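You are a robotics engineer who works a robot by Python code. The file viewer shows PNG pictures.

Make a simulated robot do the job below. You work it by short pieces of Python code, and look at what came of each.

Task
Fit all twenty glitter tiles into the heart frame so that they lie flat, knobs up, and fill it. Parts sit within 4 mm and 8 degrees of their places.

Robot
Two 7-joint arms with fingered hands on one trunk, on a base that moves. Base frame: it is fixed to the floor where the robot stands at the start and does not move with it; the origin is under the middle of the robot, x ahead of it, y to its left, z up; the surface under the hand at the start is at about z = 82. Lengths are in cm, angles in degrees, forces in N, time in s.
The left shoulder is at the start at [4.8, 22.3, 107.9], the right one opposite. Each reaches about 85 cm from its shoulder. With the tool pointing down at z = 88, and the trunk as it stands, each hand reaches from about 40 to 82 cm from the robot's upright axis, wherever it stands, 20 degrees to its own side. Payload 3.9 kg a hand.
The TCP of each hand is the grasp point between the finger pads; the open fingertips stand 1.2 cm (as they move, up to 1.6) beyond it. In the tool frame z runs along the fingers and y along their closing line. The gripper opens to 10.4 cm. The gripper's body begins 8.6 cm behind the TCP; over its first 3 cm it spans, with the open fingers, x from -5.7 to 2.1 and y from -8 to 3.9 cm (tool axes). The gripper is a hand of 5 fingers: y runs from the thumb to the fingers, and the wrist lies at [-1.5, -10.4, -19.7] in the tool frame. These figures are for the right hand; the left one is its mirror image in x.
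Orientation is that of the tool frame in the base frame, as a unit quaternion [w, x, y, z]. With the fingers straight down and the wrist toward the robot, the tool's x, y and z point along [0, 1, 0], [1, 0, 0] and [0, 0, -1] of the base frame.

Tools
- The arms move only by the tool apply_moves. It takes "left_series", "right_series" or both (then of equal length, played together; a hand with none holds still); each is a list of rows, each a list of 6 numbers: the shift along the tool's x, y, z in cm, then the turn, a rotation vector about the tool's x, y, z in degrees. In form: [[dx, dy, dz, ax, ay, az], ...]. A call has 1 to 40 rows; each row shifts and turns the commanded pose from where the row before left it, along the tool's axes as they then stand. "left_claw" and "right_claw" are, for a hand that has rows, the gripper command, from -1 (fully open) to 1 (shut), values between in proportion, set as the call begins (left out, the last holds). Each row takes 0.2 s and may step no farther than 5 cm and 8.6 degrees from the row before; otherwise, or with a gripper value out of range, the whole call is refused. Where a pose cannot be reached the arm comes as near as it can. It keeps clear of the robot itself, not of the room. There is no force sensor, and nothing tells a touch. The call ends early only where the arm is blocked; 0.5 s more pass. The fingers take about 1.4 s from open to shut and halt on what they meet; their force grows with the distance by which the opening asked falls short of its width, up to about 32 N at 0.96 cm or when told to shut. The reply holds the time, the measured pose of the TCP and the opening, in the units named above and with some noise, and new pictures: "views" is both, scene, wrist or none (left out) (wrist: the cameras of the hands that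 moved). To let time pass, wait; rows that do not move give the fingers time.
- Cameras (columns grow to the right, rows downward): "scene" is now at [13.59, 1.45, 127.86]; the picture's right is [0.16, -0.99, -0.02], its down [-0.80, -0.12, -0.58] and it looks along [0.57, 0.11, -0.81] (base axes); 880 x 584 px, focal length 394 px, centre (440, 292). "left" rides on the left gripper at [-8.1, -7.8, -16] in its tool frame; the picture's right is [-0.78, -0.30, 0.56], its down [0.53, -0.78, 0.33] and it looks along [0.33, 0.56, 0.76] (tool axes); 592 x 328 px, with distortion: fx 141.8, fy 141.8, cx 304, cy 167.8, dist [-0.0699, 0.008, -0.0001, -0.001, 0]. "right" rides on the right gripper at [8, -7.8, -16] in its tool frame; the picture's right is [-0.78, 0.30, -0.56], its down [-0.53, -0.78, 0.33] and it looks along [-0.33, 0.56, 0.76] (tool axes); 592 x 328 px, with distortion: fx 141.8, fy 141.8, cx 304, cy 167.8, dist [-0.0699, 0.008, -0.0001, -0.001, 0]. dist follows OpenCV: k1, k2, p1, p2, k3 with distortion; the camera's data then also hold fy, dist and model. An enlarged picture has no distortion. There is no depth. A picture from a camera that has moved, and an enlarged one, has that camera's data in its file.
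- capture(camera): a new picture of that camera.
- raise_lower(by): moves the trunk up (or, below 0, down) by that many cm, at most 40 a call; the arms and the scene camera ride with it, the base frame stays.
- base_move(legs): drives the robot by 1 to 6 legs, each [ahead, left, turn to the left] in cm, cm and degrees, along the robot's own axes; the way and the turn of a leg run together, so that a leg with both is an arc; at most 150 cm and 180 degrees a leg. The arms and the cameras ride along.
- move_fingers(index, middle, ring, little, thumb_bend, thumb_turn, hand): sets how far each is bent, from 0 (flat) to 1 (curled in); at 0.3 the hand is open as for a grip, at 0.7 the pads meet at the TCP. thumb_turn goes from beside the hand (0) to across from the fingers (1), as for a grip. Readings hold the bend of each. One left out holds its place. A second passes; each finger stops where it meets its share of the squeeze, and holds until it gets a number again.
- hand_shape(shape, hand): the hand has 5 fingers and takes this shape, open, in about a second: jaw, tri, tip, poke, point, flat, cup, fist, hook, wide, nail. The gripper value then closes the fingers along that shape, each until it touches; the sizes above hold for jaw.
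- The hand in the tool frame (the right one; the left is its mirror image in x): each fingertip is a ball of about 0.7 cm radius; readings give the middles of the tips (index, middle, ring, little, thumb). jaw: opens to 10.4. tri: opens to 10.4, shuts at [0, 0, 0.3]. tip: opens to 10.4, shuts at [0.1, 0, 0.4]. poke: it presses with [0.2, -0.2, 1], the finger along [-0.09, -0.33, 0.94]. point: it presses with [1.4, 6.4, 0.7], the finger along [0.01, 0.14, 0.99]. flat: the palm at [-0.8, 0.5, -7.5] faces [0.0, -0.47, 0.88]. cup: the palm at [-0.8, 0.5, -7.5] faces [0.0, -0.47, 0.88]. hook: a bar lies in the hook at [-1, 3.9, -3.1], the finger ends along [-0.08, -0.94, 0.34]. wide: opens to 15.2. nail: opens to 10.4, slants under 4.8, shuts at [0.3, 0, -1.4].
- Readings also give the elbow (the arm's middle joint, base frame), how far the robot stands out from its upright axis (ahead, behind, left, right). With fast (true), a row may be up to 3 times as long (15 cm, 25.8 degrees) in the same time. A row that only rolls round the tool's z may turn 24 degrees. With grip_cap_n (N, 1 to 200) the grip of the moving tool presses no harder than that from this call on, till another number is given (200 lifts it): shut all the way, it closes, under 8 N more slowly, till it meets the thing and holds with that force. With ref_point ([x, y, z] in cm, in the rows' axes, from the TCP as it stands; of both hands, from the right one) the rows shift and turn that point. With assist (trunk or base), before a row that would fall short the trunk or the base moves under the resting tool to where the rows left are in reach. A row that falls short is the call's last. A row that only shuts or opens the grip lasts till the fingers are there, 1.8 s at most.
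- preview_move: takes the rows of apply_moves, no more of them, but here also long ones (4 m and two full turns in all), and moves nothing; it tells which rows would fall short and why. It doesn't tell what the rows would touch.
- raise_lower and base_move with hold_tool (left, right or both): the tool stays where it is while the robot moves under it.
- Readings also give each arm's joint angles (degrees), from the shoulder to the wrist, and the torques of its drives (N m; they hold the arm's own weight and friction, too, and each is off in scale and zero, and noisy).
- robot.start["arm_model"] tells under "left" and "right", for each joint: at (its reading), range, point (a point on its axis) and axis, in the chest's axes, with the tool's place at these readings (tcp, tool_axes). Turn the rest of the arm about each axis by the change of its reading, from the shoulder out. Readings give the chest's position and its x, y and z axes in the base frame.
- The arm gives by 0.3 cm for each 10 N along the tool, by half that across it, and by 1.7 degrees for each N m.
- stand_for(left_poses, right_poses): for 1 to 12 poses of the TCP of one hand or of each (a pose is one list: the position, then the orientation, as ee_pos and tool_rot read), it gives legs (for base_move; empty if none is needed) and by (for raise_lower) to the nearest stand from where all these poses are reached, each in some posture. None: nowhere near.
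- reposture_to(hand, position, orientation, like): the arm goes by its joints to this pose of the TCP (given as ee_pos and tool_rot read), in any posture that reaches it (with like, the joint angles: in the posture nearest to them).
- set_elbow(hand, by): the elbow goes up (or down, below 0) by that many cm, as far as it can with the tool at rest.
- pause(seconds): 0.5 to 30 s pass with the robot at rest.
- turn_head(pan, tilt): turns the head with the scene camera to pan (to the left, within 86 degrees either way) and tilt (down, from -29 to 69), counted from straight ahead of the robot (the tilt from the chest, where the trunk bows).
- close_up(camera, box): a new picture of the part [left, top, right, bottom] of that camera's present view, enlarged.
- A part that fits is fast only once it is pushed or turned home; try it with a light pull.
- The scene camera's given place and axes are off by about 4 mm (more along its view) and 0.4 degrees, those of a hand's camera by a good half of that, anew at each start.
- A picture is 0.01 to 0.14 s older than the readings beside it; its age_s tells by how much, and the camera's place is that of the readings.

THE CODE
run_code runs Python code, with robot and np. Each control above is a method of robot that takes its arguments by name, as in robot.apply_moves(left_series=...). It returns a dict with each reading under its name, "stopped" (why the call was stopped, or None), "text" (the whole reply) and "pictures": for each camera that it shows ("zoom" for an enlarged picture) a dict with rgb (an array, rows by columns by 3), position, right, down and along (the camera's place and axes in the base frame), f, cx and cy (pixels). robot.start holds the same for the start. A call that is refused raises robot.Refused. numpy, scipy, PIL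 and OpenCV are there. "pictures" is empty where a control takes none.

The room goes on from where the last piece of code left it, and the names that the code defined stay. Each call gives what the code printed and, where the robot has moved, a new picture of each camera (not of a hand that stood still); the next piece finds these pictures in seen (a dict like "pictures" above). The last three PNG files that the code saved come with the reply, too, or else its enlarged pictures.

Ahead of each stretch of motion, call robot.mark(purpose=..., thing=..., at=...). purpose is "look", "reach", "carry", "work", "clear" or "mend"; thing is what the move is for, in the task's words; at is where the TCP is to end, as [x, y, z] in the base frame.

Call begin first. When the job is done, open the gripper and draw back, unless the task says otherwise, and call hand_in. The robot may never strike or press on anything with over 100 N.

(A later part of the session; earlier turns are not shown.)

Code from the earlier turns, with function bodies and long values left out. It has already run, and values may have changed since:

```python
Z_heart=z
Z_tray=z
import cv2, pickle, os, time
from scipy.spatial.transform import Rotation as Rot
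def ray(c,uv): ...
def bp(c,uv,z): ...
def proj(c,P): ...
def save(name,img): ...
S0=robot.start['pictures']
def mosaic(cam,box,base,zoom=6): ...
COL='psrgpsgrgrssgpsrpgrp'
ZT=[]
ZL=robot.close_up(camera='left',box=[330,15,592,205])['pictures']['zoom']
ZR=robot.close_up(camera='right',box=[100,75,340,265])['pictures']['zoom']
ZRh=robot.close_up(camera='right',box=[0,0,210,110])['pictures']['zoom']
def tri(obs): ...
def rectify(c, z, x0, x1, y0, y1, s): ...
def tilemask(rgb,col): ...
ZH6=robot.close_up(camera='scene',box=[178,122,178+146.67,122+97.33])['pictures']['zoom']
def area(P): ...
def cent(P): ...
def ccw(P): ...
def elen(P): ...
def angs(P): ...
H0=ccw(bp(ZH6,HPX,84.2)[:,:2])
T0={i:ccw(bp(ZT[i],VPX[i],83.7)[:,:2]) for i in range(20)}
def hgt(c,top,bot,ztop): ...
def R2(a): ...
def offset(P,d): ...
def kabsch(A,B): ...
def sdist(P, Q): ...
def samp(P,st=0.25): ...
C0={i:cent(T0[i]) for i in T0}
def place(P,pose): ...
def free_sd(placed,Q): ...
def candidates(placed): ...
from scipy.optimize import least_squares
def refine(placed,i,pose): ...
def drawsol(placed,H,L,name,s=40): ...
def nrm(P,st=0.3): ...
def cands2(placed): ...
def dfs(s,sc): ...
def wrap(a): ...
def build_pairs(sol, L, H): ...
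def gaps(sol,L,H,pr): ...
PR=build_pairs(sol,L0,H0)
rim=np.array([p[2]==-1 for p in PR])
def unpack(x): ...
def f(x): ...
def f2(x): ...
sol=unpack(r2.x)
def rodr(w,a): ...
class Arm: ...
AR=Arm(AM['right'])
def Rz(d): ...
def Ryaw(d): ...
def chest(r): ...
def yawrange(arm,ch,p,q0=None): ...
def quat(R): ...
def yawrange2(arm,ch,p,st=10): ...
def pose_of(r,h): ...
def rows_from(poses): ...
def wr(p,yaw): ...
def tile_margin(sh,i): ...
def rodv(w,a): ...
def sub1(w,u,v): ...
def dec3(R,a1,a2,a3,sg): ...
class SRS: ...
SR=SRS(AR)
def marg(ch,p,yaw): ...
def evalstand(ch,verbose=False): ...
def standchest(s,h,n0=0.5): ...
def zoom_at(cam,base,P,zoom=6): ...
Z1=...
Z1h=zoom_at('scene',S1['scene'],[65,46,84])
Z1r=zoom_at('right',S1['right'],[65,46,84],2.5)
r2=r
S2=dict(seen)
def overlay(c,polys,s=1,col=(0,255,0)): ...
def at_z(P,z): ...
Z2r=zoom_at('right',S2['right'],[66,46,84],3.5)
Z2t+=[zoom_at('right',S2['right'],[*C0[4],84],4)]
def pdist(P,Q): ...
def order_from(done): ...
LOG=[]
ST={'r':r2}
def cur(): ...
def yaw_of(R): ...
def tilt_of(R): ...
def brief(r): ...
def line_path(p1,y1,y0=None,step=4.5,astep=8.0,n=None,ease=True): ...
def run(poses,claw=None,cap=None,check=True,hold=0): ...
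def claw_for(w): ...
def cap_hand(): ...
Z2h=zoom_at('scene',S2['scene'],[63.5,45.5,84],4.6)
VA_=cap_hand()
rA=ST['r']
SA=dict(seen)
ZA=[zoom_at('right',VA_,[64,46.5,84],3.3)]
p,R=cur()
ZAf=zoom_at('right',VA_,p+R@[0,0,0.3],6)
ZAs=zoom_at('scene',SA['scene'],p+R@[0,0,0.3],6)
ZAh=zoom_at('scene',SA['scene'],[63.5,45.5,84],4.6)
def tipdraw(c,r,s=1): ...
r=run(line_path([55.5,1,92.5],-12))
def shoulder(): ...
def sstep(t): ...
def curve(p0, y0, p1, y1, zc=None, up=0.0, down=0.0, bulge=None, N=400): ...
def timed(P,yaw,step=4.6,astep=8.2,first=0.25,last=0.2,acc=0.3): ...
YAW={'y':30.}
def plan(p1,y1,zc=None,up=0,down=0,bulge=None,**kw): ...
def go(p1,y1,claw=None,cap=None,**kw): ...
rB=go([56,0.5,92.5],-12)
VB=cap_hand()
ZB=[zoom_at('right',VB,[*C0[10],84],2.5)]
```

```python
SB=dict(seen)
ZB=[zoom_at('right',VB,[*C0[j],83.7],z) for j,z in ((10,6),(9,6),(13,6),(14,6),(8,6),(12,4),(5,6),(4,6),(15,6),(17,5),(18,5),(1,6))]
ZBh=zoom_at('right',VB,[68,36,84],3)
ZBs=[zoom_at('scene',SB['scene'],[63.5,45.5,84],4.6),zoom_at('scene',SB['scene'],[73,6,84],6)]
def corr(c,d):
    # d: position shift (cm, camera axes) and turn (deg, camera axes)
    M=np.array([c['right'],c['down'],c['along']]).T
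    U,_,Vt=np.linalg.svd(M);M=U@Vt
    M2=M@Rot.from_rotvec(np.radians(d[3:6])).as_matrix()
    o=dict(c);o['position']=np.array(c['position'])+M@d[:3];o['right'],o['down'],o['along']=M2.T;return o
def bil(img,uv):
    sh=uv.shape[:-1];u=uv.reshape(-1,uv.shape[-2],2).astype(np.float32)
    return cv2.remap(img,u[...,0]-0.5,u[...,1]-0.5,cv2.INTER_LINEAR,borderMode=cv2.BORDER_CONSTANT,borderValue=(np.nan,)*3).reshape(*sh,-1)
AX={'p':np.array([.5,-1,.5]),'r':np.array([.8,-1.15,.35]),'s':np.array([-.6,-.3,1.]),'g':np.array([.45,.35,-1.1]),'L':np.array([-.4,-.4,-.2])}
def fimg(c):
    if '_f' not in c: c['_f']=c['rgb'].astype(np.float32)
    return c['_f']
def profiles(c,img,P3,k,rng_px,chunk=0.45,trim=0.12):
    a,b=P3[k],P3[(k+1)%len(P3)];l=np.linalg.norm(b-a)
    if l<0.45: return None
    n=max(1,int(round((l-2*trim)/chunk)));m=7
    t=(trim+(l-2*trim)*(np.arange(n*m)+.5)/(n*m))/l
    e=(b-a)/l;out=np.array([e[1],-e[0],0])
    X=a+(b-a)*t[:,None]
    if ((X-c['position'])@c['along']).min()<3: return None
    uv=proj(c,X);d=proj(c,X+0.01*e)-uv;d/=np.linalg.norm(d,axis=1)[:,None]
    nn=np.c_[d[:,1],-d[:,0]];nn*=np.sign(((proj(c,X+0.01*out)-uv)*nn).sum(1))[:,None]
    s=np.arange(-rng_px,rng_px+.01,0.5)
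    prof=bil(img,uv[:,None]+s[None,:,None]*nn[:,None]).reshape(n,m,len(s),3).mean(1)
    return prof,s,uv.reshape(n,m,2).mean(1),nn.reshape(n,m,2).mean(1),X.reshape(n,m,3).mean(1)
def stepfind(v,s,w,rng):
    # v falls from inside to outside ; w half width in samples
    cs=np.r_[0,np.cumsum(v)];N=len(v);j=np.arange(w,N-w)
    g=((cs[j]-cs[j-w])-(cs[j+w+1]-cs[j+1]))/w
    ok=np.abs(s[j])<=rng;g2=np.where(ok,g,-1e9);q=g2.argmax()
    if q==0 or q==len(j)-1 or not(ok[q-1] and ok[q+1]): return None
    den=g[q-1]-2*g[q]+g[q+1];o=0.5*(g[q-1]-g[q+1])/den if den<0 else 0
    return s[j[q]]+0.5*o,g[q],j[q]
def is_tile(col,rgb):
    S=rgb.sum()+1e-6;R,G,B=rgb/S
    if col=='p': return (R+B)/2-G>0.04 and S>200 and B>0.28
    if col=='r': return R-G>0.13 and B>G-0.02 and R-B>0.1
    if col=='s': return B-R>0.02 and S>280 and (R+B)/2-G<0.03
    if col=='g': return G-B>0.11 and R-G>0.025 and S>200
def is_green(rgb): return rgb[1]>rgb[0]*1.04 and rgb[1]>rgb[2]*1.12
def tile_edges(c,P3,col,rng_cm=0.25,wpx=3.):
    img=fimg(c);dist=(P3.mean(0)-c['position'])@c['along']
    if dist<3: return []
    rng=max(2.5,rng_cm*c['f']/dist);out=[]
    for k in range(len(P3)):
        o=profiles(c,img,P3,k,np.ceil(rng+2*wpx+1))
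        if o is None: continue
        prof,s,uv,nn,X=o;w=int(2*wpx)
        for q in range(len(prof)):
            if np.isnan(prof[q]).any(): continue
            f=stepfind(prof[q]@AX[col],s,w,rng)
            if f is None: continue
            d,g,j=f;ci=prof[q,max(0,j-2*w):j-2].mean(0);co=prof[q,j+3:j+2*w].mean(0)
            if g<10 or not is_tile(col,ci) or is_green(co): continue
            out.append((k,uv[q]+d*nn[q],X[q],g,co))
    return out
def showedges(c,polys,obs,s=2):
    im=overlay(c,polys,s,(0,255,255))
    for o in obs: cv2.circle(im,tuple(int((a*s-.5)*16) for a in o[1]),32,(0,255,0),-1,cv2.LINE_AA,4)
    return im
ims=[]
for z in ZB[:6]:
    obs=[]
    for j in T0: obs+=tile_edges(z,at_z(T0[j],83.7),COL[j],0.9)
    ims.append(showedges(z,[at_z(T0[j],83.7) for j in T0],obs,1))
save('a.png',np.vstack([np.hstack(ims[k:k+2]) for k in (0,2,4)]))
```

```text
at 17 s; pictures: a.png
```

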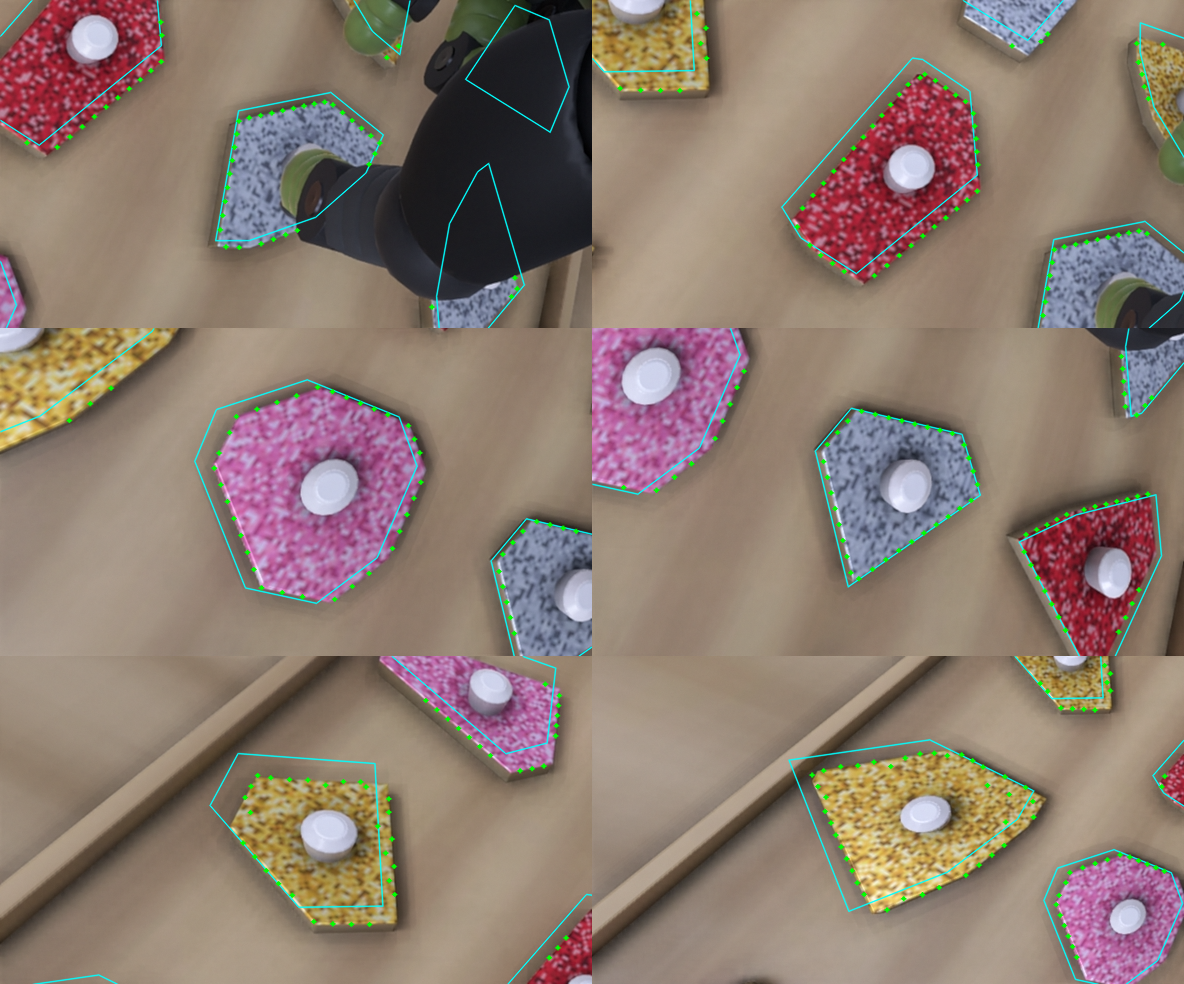

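```python
def heart_poly(cx,cy,th,R):
    # th: direction from tip to cleft (rad); centre = middle of the square
    pts=[]
    a=R/np.sqrt(2)
    for k in range(10):
        an=np.radians(-135+20*k);pts.append([a+R*np.cos(an),-a+R*np.sin(an)])
    for k in range(1,10):
        an=np.radians(-45+20*k);pts.append([a+R*np.cos(an),a+R*np.sin(an)])
    pts.append([-2*a,0])
    return np.array(pts)@R2(th).T+[cx,cy]
rr=least_squares(lambda x:(heart_poly(*x)-H0).ravel(),[63.5,47.6,-0.25,7.45]);print(rr.x,np.abs(rr.fun).max())
def heart_edges(c,H,zr,zf,rng_cm=0.25,wpx=2.5,top=True):
    img=fimg(c);out=[]
    dist=(np.r_[H.mean(0),zr]-c['position'])@c['along'];w=int(2*wpx)
    for k in range(20):
        a,b=H[k],H[(k+1)%20];e=(b-a)/np.linalg.norm(b-a);nin=np.array([-e[1],e[0]])
        mid=np.r_[(a+b)/2,zr];v=c['position']-mid;dist=max(8,-v@c['along']);rng=max(2.5,rng_cm*c['f']/dist)
        facing=(v[:2]@nin)/v[2]
        wall=np.linalg.norm(np.diff(proj(c,[mid,mid+np.r_[nin*max(facing,0)*(zr-zf),0]]),axis=0))
        for kind,z in (('d',zf if facing>0 else zr),('t',zr)):
            if kind=='t' and (not top or wall<8): continue
            if kind=='d' and facing>0 and wall<3: continue
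            rg=rng if kind=='d' else min(rng,wall-2*wpx)
            if rg<1.5: continue
            o=profiles(c,img,at_z(H,z),k,np.ceil(rg+2*wpx+1),0.6,0.2)
            if o is None: continue
            prof,s,uv,nn,X=o
            for q in range(len(prof)):
                if np.isnan(prof[q]).any(): continue
                f=stepfind(prof[q]@(AX['L'] if kind=='t' else np.array([-.7,-.7,.7])),s,w,rg)
                if f is None: continue
                d,g,j=f;ci=prof[q,max(0,j-2*w):j-2].mean(0);co=prof[q,j+3:j+2*w].mean(0)
                wood=lambda x:x[0]>x[2]+3 and x[0]>=x[1] and (x[1]-x[2])/x.sum()<0.12 and (x[0]-x[1])/x.sum()<0.06
                if g<10 or not wood(co): continue
                if kind=='d' and not(ci[2]>ci[1] and ci.sum()<0.85*co.sum()): continue
                if kind=='t' and not wood(ci): continue
                out.append((k,uv[q]+d*nn[q],X[q],g,z==zr))
    return out
VIEWS=[dict(cam='scene',ims=ZT+[ZH6],stand=0),dict(cam='left',ims=[ZL],stand=0),dict(cam='right',ims=[ZR,ZRh],stand=0),
 dict(cam='scene',ims=Z1+[Z1h],stand=0),dict(cam='right',ims=[Z1r],stand=0),
 dict(cam='scene',ims=[Z2h]+Z2t[:2],stand=1),dict(cam='right',ims=[Z2r],stand=1),
 dict(cam='right',ims=ZA,stand=1),dict(cam='scene',ims=[ZAh],stand=1),
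 dict(cam='right',ims=ZB+[ZBh],stand=1),dict(cam='scene',ims=ZBs,stand=1)]
G=dict(cam={k:np.zeros(6) for k in ('scene','right','left')},T={i:T0[i].copy() for i in T0},zt=83.7,h=rr.x.copy(),zr=84.2,dep=0.8,st=np.zeros(3))
for v in VIEWS: v['d']=np.zeros(6)
def standfix(c,st):
    o=dict(c);Rm=Rz(st[2]);c0=np.array([60,20,0.])
    o['position']=Rm@(c['position']-c0)+c0+np.r_[st[:2],0]
    for k in ('right','down','along'): o[k]=Rm@c[k]
    return o
def vcam(v,c,G=G):
    fimg(c);o=corr(c,G['cam'][v['cam']]+v['d'])
    return standfix(o,G['st']) if v['stand']==0 else o
def measure(v,rng):
    rows=[]
    H=heart_poly(*G['h'])
    for c in v['ims']:
        cc=vcam(v,c);Hh,Ww=c['rgb'].shape[:2];seenk=[]
        for j in v.get('tiles',range(20)):
            P=at_z(G['T'][j],G['zt'])
            if ((P-cc['position'])@cc['along']).min()<3: continue
            uv=proj(cc,P)
            if uv[:,0].max()<0 or uv[:,0].min()>Ww or uv[:,1].max()<0 or uv[:,1].min()>Hh: continue
            for o in tile_edges(cc,P,COL[j],rng): rows.append((j,o[0],(o[1][0]-c['cx'])/c['f'],(o[1][1]-c['cy'])/c['f'],c['f'],*o[2]))
        if v.get('heart',True):
            for o in heart_edges(cc,H,G['zr'],G['zr']-G['dep'],rng): rows.append((20 if o[4] else 21,o[0],(o[1][0]-c['cx'])/c['f'],(o[1][1]-c['cy'])/c['f'],c['f'],*o[2]))
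    u={}
    for r_ in rows:
        key=(r_[0],r_[1],round(r_[5],2),round(r_[6],2))
        if key not in u or u[key][4]<r_[4]: u[key]=r_
    v['obs']=np.array(list(u.values())).reshape(-1,8)
NV=[len(T0[i]) for i in range(20)]+[20,20];OFF=np.r_[0,np.cumsum(NV)];NV=np.array(NV)
def BA(views,freeT=True,extra=None,fs=1.0):
    cams=['scene','right','left']
    x0=np.r_[np.concatenate([G['cam'][k] for k in cams]),G['zt'],G['h'],G['zr'],G['dep'],G['st'],np.concatenate([v['d'] for v in views])]
    nb=len(x0);Tv=np.vstack([G['T'][i] for i in range(20)])
    if freeT: x0=np.r_[x0,Tv.ravel()]
    else: x0=np.r_[x0,0,0,0]
    Tm=Tv.mean(0)
    def un(x):
        g=dict(cam={k:x[6*n:6*n+6] for n,k in enumerate(cams)},zt=x[18],h=x[19:23],zr=x[23],dep=x[24],st=x[25:28])
        V=x[nb:].reshape(-1,2) if freeT else (Tv-Tm)@R2(np.radians(x[-1])).T+Tm+x[-3:-1]
        return g,x[28:nb].reshape(-1,6),V
    pre=[]
    for v in views:
        o=v['obs'];j=o[:,0].astype(int);k=o[:,1].astype(int)
        pre.append((OFF[j]+k,OFF[j]+(k+1)%NV[j],np.c_[o[:,2:4],np.ones(len(o))],o[:,4]*np.where(j==21,0.5,1)*(1 if v['cam']=='scene' else 0.8)))
    def f(x):
        g,D,V=un(x);H=heart_poly(*g['h'])
        X=np.vstack([at_z(V,g['zt']),at_z(H,g['zr']),at_z(H,g['zr']-g['dep'])]);res=[]
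        for v,d,(ia,ib,m,w) in zip(views,D,pre):
            c=corr(v['ims'][0],g['cam'][v['cam']]+d)
            if v['stand']==0:c=standfix(c,g['st'])
            Y=(X-c['position'])@np.array([c['right'],c['down'],c['along']]).T
            n=np.cross(Y[ia],Y[ib]);e=(n*m).sum(1)/np.linalg.norm(n[:,:2],axis=1)*w
            res.append(np.sign(e)*fs*np.sqrt(np.log1p((e/fs)**2))*0.7)
        pri=[g['cam']['scene']/[.3,.3,.5,.35,.35,.35],g['cam']['right']/[.18,.18,.25,.2,.2,.2],g['cam']['left']/[.18,.18,.25,.2,.2,.2],(D/[.02,.02,.02,.04,.04,.04]).ravel(),g['st']/STP]
        if freeT: 
            dv=V-Tv;pri.append(np.concatenate([(dv[OFF[i]:OFF[i+1]]-dv[OFF[i]:OFF[i+1]].mean(0)).ravel() for i in range(20)])/0.1);pri.append(dv.ravel()/1.0)
        if extra: pri.append(extra(g))
        return np.concatenate(res+pri)
    r=least_squares(f,x0,method='lm',max_nfev=len(x0)*12)
    g,D,V=un(r.x);G.update(g);G['T']={i:V[OFF[i]:OFF[i+1]].copy() for i in range(20)}
    n=0
    for v,d in zip(views,D):
        v['d']=d;e=r.fun[n:n+len(v['obs'])]/0.7;n+=len(e);v['err']=np.median(np.abs(e)) if len(e) else 0
    sd=np.sqrt(np.diag(np.linalg.pinv(r.jac.T@r.jac)))
    return sd
STP=np.array([.1,.1,.1])
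t0=time.time()
for rng,fT,fs in ((0.9,False,5),(0.5,False,2),(0.25,True,1.5)):
    for v in VIEWS: measure(v,rng)
    sd=BA(VIEWS,fT,fs=fs)
    print(rng,time.time()-t0,G['cam'],G['zt'],G['h'],G['zr'],G['dep'],G['st'])
for v in VIEWS: print(v['cam'],len(v['obs']),round(v['err'],2),v['d'])
print(sd[:28])
```

```text
[63.48 47.56 -0.24  7.44] 0.09387501173456769
0.9 11.693138122558594 {'scene': array([ 0.28,  0.3 ,  0.28,  0.06, -0.12, -0.04]), 'right': array([ 0.14, -0.16, -0.44, -0.08,  0.12,  0.03]), 'left': array([-0.19, -0.33,  0.37,  0.18, -0.16, -0.1 ])} 83.30131852884016 [62.94 46.89 -0.24  7.4 ] 84.1527209231173 0.7315899660101048 [-0.1  -0.22 -0.01]
0.5 21.988707780838013 {'scene': array([ 0.34,  0.28,  0.33,  0.05, -0.13, -0.06]), 'right': array([ 0.28, -0.13, -0.36, -0.03, -0.01,  0.03]), 'left': array([-0.17, -0.35,  0.54,  0.25, -0.16, -0.21])} 83.27050090408629 [62.98 46.83 -0.24  7.41] 84.09761558180676 0.7493707001934437 [-0.12 -0.27  0.  ]
0.25 83.17477416992188 {'scene': array([ 0.43,  0.27,  0.4 ,  0.01, -0.22, -0.03]), 'right': array([ 0.24, -0.07, -0.35, -0.01, -0.07,  0.03]), 'left': array([-0.14, -0.36,  0.59,  0.2 , -0.15, -0.16])} 83.24291539258927 [62.87 46.82 -0.24  7.39] 84.15105190756405 0.7530956606656122 [-0.1  -0.24  0.  ]
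scene 873 0.13 [-0.01 -0.    0.03 -0.01 -0.01 -0.01]
left 695 0.11 [-0.   -0.    0.    0.01 -0.01 -0.01]
right 748 0.17 [ 0.01  0.01  0.01 -0.02  0.02 -0.04]
scene 856 0.12 [ 0.    0.01 -0.04  0.01 -0.01 -0.  ]
right 180 0.12 [ 0.    0.    0.01 -0.02  0.04  0.  ]
scene 258 0.1 [ 0.   -0.01  0.    0.    0.01 -0.  ]
right 59 0.07 [-0.    0.   -0.   -0.02 -0.    0.  ]
right 73 0.06 [ 0.   -0.01  0.    0.02  0.01  0.  ]
scene 151 0.09 [ 0.   -0.    0.   -0.    0.01  0.01]
right 561 0.15 [-0.01 -0.01 -0.02  0.04 -0.07  0.03]
scene 277 0.1 [ 0.    0.    0.   -0.    0.01  0.  ]
[0.05 0.09 0.11 0.03 0.04 0.05 0.08 0.07 0.11 0.04 0.05 0.05 0.1  0.09 0.13 0.09 0.1  0.09 0.14 0.06 0.06 0.   0.01 0.14 0.01 0.04 0.04 0.03]
at 17 s; pictures: none, as the robot has not moved
```

```python
save('a.png',tipdraw(vcam(VIEWS[7],ZAf),rA,2));save('b.png',tipdraw(vcam(VIEWS[8],ZAs),rA,1.5))
def relayout():
    global C1,L1,H1,SOL,PR,GAP
    C1={i:cent(G['T'][i]) for i in range(20)};L1={i:G['T'][i]-C1[i] for i in range(20)};H1=heart_poly(*G['h'])
    th,t=kabsch(H0,H1)
    x0=np.r_[np.concatenate([np.r_[sol[i][0]+th,R2(th)@sol[i][1]+t] for i in range(20)]),0.12,0.06]
    lens=np.array([elen(L1[p[0]])[p[1]] for p in PR]);w=np.where(lens<1.2,0.4,1)[:,None]
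    f=lambda x:((gaps(unpack(x),L1,H1,PR)-np.where(rim,x[-1],x[-2])[:,None])*w).ravel()
    r=least_squares(f,x0,loss='soft_l1',f_scale=0.02);SOL=unpack(r.x);GAP=r.x[-2:]
    print('gap mm',GAP*10,'rms',10*r.fun.std(),'max',10*np.abs(r.fun).max())
    return r.fun.reshape(-1,2)
e=relayout()
for p,x in zip(PR,e):
    if np.abs(x).max()>0.04: print(p,x*10)
drawsol(SOL,H1,L1,'c.png')
```

```text
gap mm [0.98 0.69] rms 0.1861326189931656 max 0.9800359929446703
(17, 1, -1, 10) [-0.21  0.58]
(12, 1, -1, 17) [ 0.45 -0.18]
(12, 2, -1, 16) [-0.06  0.48]
(6, 0, -1, 8) [-0.44  0.21]
(6, 5, -1, 9) [-0.98  0.64]
(9, 3, 3, 0) [ 0.56 -0.01]
(11, 4, 3, 1) [-0.09  0.43]
(3, 0, 9, 3) [-0.    0.55]
(3, 1, 11, 4) [ 0.43 -0.08]
(1, 4, 13, 0) [ 0.05 -0.42]
(8, 3, 4, 2) [ 0.58 -0.02]
(8, 4, 13, 2) [-0.22  0.42]
(4, 2, 8, 3) [-0.01  0.58]
(13, 0, 1, 4) [-0.41  0.06]
(13, 2, 8, 4) [ 0.4  -0.24]
at 17 s; pictures: a.png, b.png, c.png
```

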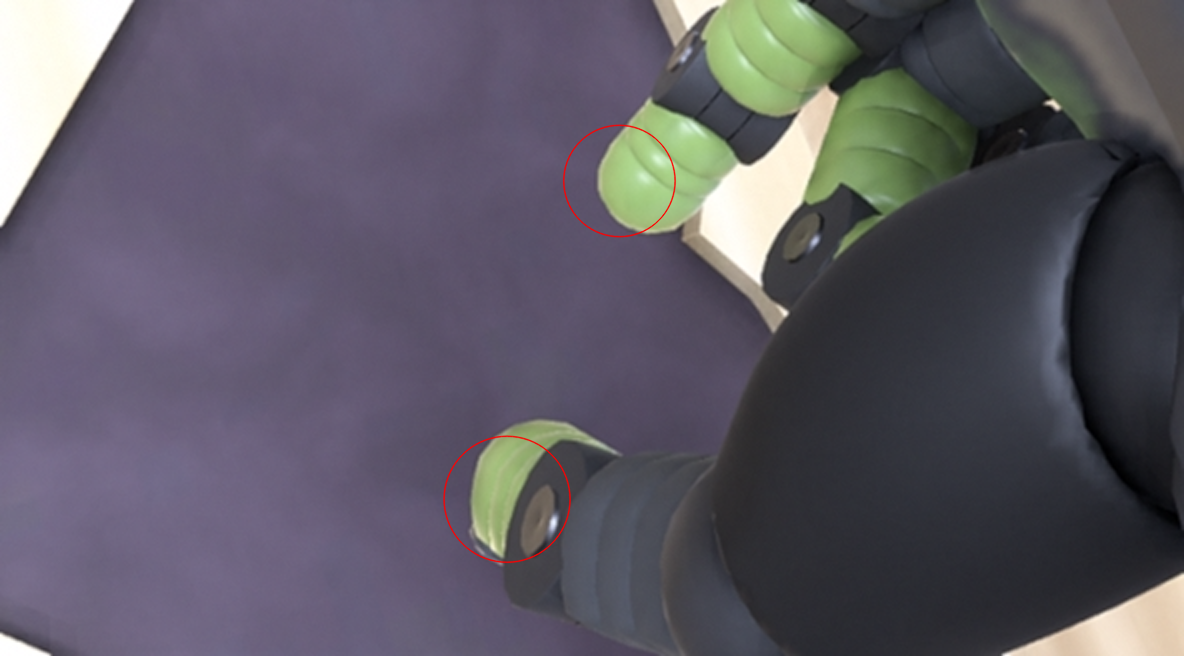

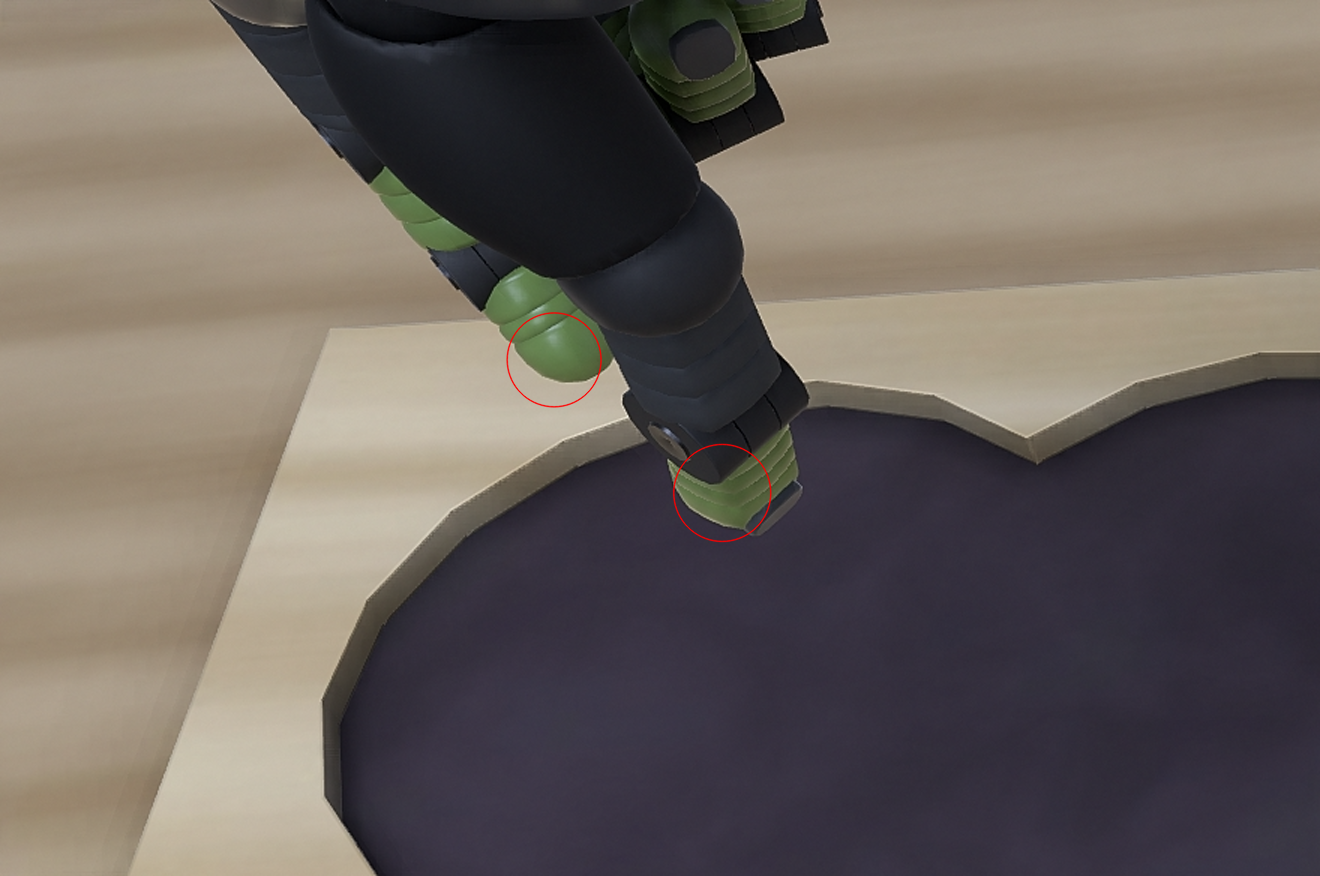

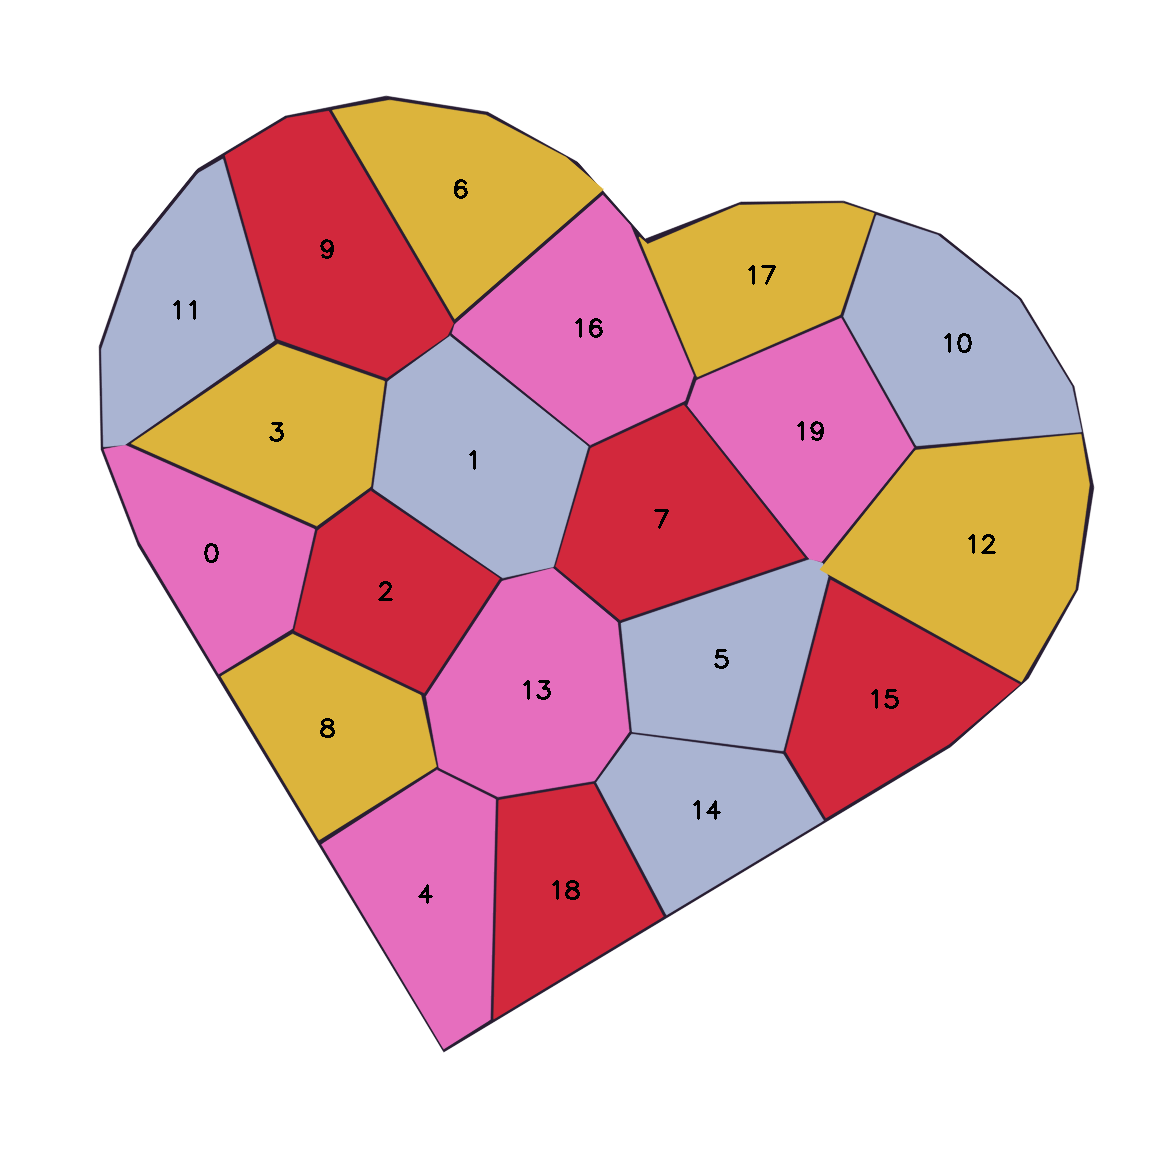

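```python
p,R=pose_of(rA,'right')
for nm,a,b in (('corr',vcam(VIEWS[7],ZAf),vcam(VIEWS[8],ZAs)),('raw',ZAf,ZAs)):
    P,res=tri([(a,(652/2,180/2)),(b,(567/1.5,335/1.5))]);print(nm,R.T@(P-p),res,rA['right_fingertips'][0])
    P,res=tri([(a,(535/2,514/2)),(b,(666/1.5,442/1.5))]);print(' thumb pin',R.T@(P-p),res)
for c,r_ in ((VA_,rA),(VB,rB),(S0['right'],robot.start),(S2['right'],r2)):
    p,R=pose_of(r_,'right');print(np.round(R.T@(c['position']-p),3),np.round(R.T@c['along'],4).tolist(),np.round(R.T@c['right'],4).tolist())
    cp,cR=chest(r_);pf,Rf=AR.fk(np.radians(r_['right_joint angles']));print('   fk diff',cp+cR@pf-p,Rot.from_matrix(cR@Rf@R.T).as_rotvec(degrees=True))
p,R=cur()
zf=zoom_at('right',VB,p+R@[0,0,0.3],6)
a=tipdraw(vcam(VIEWS[9],zf),rB,2)
p,R=pose_of(robot.start,'right')
b=tipdraw(vcam(VIEWS[0],Z_tray),robot.start,1.5)
save('a.png',a);save('b.png',b)
def tipdraw2(c,r,h,s=1):
    p,R=pose_of(r,h);im=np.ascontiguousarray(cv2.resize(c['rgb'],None,fx=s,fy=s,interpolation=cv2.INTER_CUBIC))
    for k in range(5):
        P=p+R@np.array(r[h+'_fingertips'][k]);uv=proj(c,P)[0]*s;rad=0.7*c['f']*s/((P-c['position'])@c['along'])
        cv2.circle(im,tuple(int(a*16) for a in uv),int(rad*16),(255,0,0),1,cv2.LINE_AA,4)
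    return im
save('c.png',tipdraw2(vcam(VIEWS[0],Z_heart),robot.start,'left',1.5))
```

```text
corr [-0.33  2.29  0.34] [0. 0.] [0.06, 2.06, 0.41]
 thumb pin [ 0.56 -2.89 -1.6 ] [0. 0.]
raw [ 0.19  1.54 -0.73] [0.19 0.19] [0.06, 2.06, 0.41]
 thumb pin [ 0.97 -3.18 -2.36] [0.16 0.16]
[  7.74  -7.98 -15.99] [-0.3314, 0.5566, 0.7618] [-0.7766, 0.2978, -0.5554]
   fk diff [ 0.01 -0.3   0.06] [0.06 0.09 0.1 ]
[  7.88  -7.88 -15.79] [-0.335, 0.5575, 0.7596] [-0.7741, 0.2969, -0.5592]
   fk diff [-0.08 -0.2  -0.01] [-0.06 -0.1   0.21]
[  8.15  -7.89 -15.95] [-0.3335, 0.5565, 0.7609] [-0.7768, 0.2952, -0.5563]
   fk diff [-0.26 -0.05  0.19] [ 0.13 -0.11 -0.05]
[  8.04  -7.89 -15.98] [-0.3355, 0.554, 0.7621] [-0.7766, 0.2953, -0.5566]
   fk diff [-0.08 -0.12  0.01] [-0.01 -0.01  0.02]
at 17 s; pictures: a.png, b.png, c.png
```

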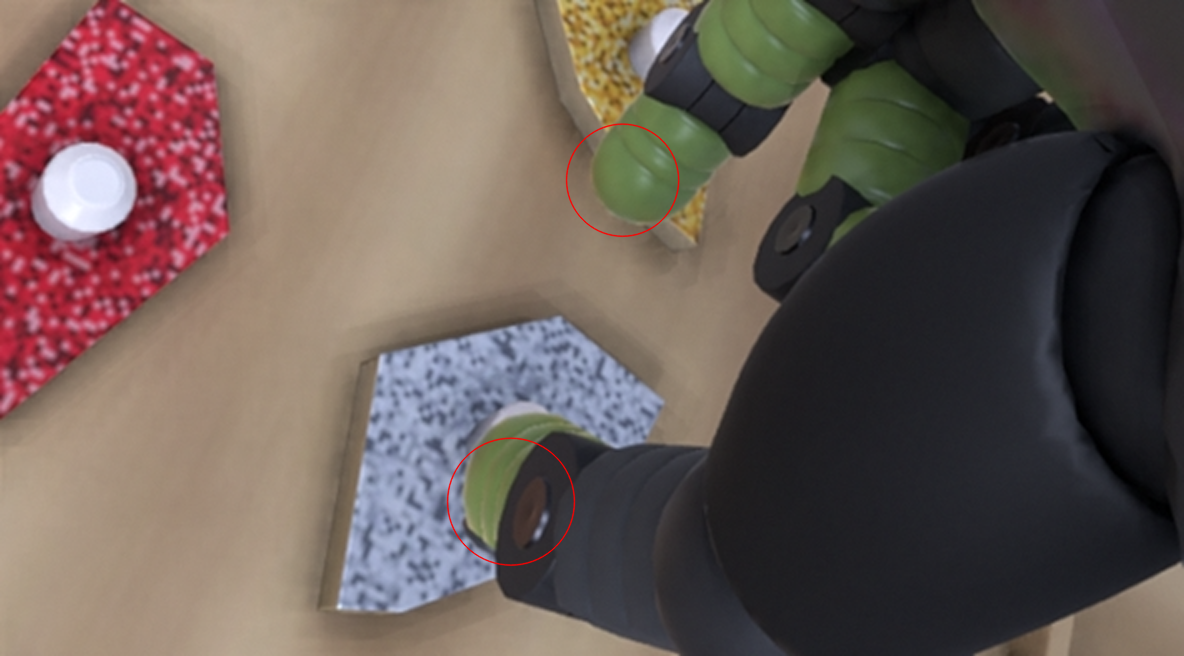

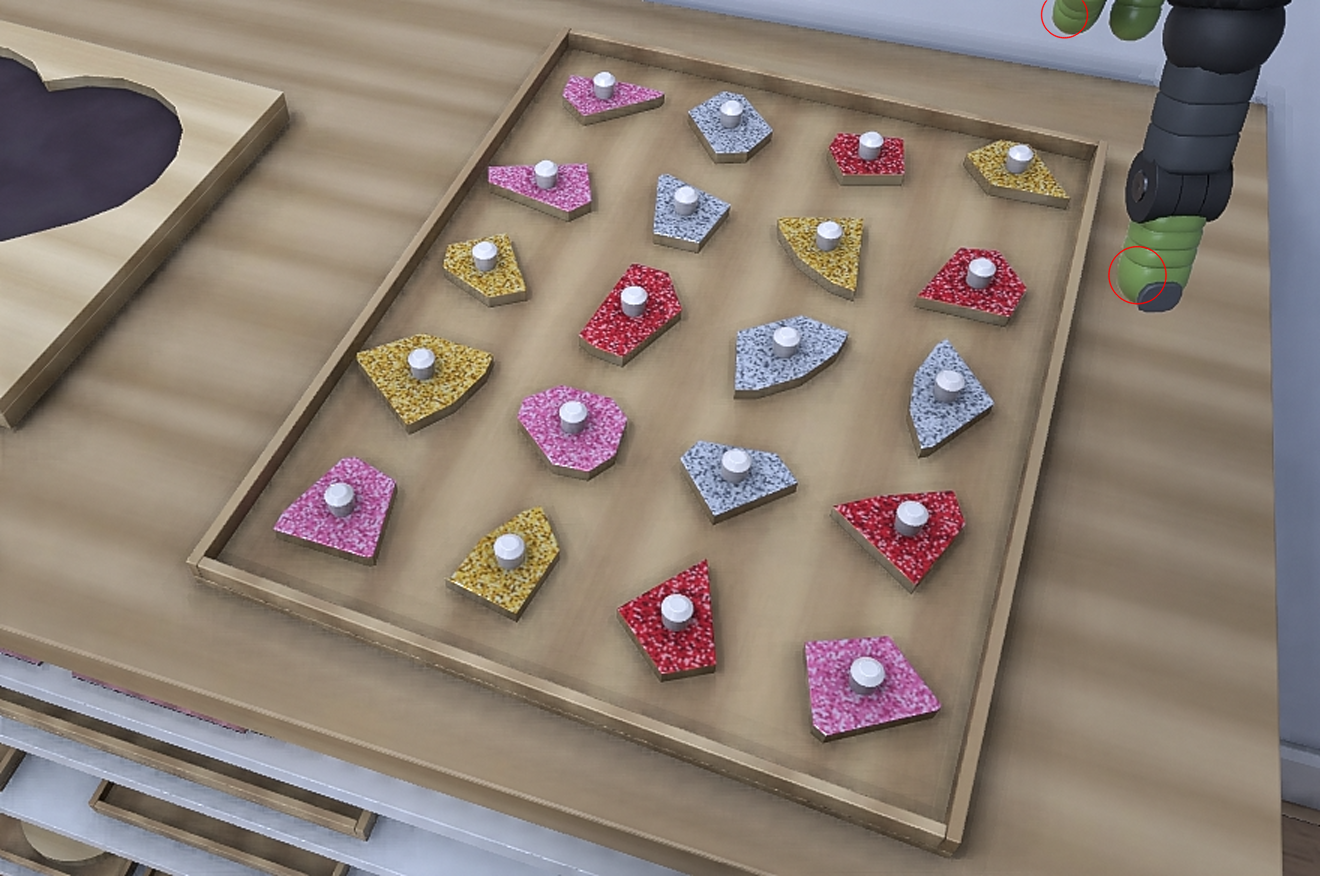

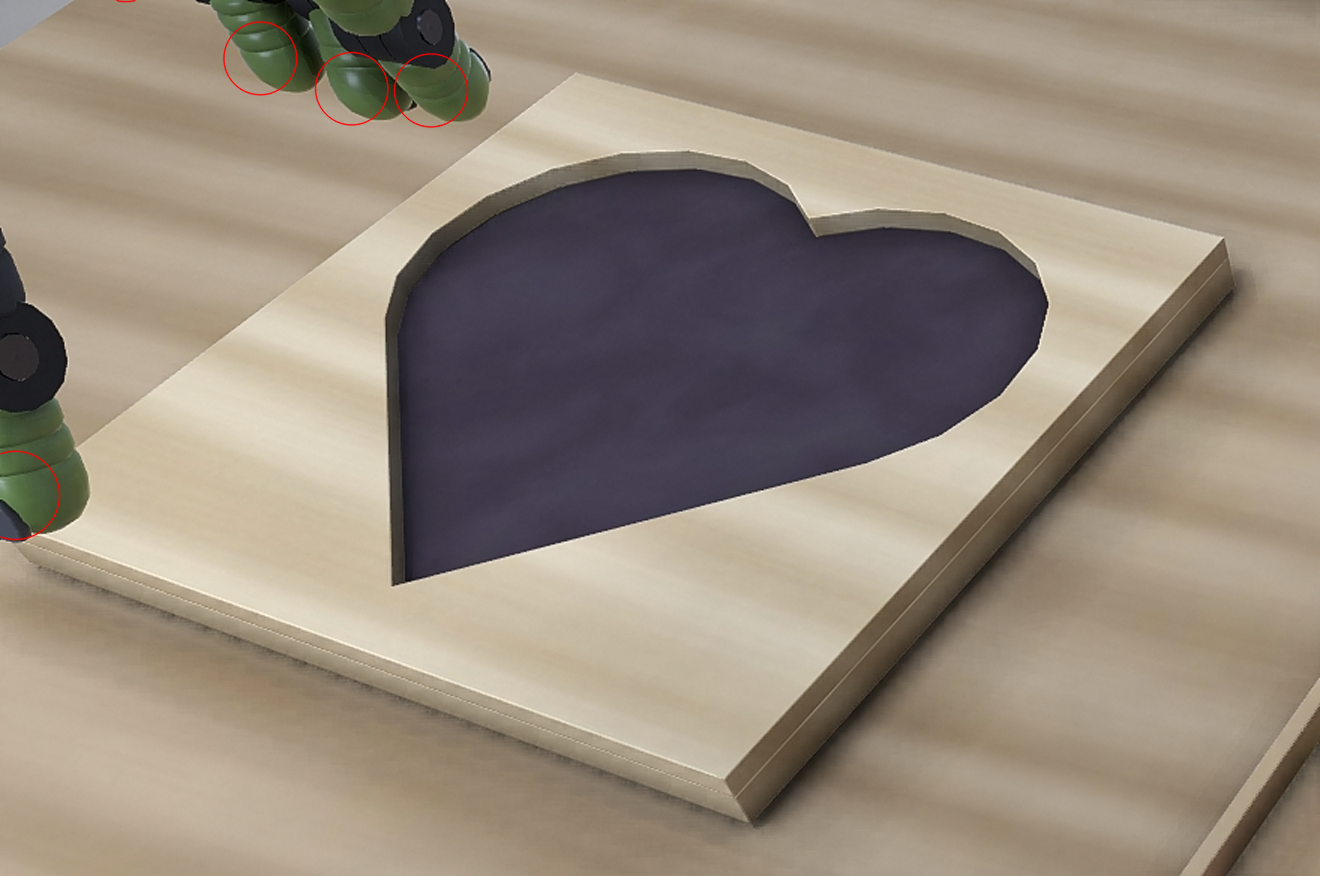

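```python
an=np.linspace(0,2*np.pi,48,endpoint=False);CIR=np.c_[np.cos(an),np.sin(an)]
KN=dict(r=0.62,h1=0.95,r2=0.33,h2=1.25)
def knobpolys(c,z,K=KN): return [at_z(c+K['r']*CIR,z),at_z(c+K['r']*CIR,z+K['h1']),at_z(c+K['r2']*CIR,z+K['h2'])]
def cropcam(c,P,hw,hh=None,s=1):
    hh=hh or hw;u,v=proj(c,P)[0];u=int(np.clip(u,hw,c['rgb'].shape[1]-hw));v=int(np.clip(v,hh,c['rgb'].shape[0]-hh))
    o=dict(c);o.pop('_f',None);o['rgb']=c['rgb'][v-hh:v+hh,u-hw:u+hw];o['cx']=c['cx']-(u-hw);o['cy']=c['cy']-(v-hh);return o
ims=[]
for i in (0,3,7,10,12,16,18,19):
    c=cropcam(vcam(VIEWS[0],ZT[i]),[*C1[i],G['zt']+0.6],48)
    ims.append(overlay(c,knobpolys(C1[i],G['zt']),4))
save('a.png',np.vstack([np.hstack(ims[:4]),np.hstack(ims[4:])]))
```

```text
at 17 s; pictures: a.png
```

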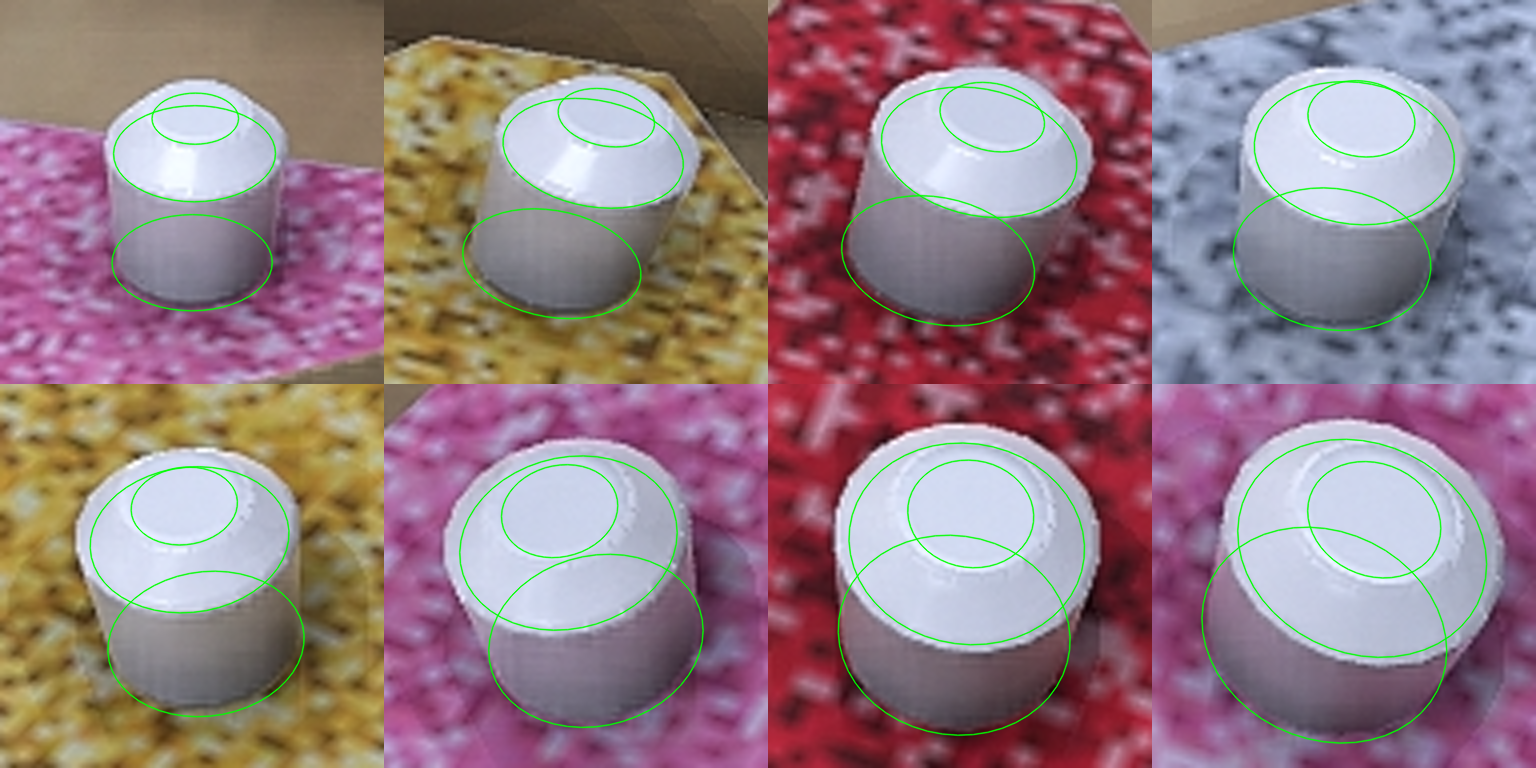

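```python
KN=dict(r=0.7,h1=1.0,r2=0.4,h2=1.3)
def hcam(c): fimg(c);return corr(c,G['cam']['right'])
def scam(c): fimg(c);return corr(c,G['cam']['scene'])
def camM(c): return np.array([c['right'],c['down'],c['along']]).T
Rs_=[camM(hcam(c)).T@pose_of(r_,'right')[1] for c,r_ in ((VA_,rA),(VB,rB),(S0['right'],robot.start),(S2['right'],r2))]
RCT=Rot.from_matrix(np.array(Rs_)).mean().as_matrix()
ca=vcam(VIEWS[7],ZAf);Pi,_=tri([(ca,(652/2,180/2)),(vcam(VIEWS[8],ZAs),(567/1.5,335/1.5))])
PCT=camM(ca).T@(Pi-ca['position'])-RCT@np.array(rA['right_fingertips'][0])
print('camera in tool',-RCT.T@PCT)
def tool(c):
    c=hcam(c);M=camM(c);return c['position']+M@PCT,M@RCT
def look():
    c=cap_hand();ST['c']=c;ST['tool']=tool(c);return c
def cur(): return ST['tool']
def brief(r):
    p0,R0=pose_of(r,'right');p,R=cur()
    print('t',r['t'],r['stopped'] or '','p',p,'yaw %.2f'%yaw_of(R),'tilt',tilt_of(R),'read-cam',p0-p,'w',r['right_grip_width'],'elb',np.round(r['right_elbow']),'q',np.round(r['right_joint angles']).astype(int))
def run(poses,claw=None,cap=None,check=True,hold=0):
    rows=rows_from(poses)+[[0]*6]*hold
    if check:
        pv=robot.preview_move(right_series=rows)
        if 'every row is in reach' not in pv['text']:
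            print(pv['text']);raise RuntimeError('not in reach')
    kw={}
    if claw is not None: kw['right_claw']=float(claw)
    if cap is not None: kw['grip_cap_n']=cap
    r=robot.apply_moves(right_series=rows,**kw);ST['r']=r;c=look()
    LOG.append((poses[-1],r,cur()));brief(r)
    print('   miss',cur()[0]-poses[-1][0],'yaw %.2f'%wrap(yaw_of(cur()[1])-yaw_of(poses[-1][1])))
    return r
def tipdraw(c,s=1,im=None):
    p,R=cur();r=ST['r']
    if im is None: im=np.ascontiguousarray(cv2.resize(c['rgb'],None,fx=s,fy=s,interpolation=cv2.INTER_CUBIC))
    for k,rd in ((0,.7),(4,.85)):
        P=p+R@np.array(r['right_fingertips'][k]);uv=proj(c,P)[0]*s;rad=rd*c['f']*s/((P-c['position'])@c['along'])
        cv2.circle(im,tuple(int(a*16) for a in uv),int(rad*16),(255,0,0),1,cv2.LINE_AA,4)
    return im
look();brief(ST['r'])
robot.mark(purpose='reach',thing='glitter tile (silver, for the right lobe)',at=[*C1[10],G['zt']+1.3])
go([*C1[10],G['zt']+3.2],-20,zc=G['zt']+5,down=0.4)
ZC=zoom_at('right',ST['c'],[*C1[10],G['zt']+1],6)
c=hcam(ZC);save('a.png',tipdraw(c,2,overlay(c,[at_z(G['T'][10],G['zt'])]+knobpolys(C1[10],G['zt'],KN),2)))
```

```text
camera in tool [  8.15  -8.24 -16.33]
t 17.1  p [56.38 -0.01 92.71] yaw -12.09 tilt [-0.13 -0.14] read-cam [-0.25  0.4   0.09] w 2.69 elb [ 31.   0. 139.] q [  39  146 -109  126   -6  -14  136]
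t 18.7  p [56.95 -3.61 86.65] yaw -19.79 tilt [-0.11  0.37] read-cam [-0.2   0.44 -0.21] w 2.69 elb [ 33.  -3. 133.] q [  48  137 -119  117   -7  -20  139]
   miss [0.06 0.02 0.21] yaw 0.21
at 19 s; pictures: scene, right, a.png
```

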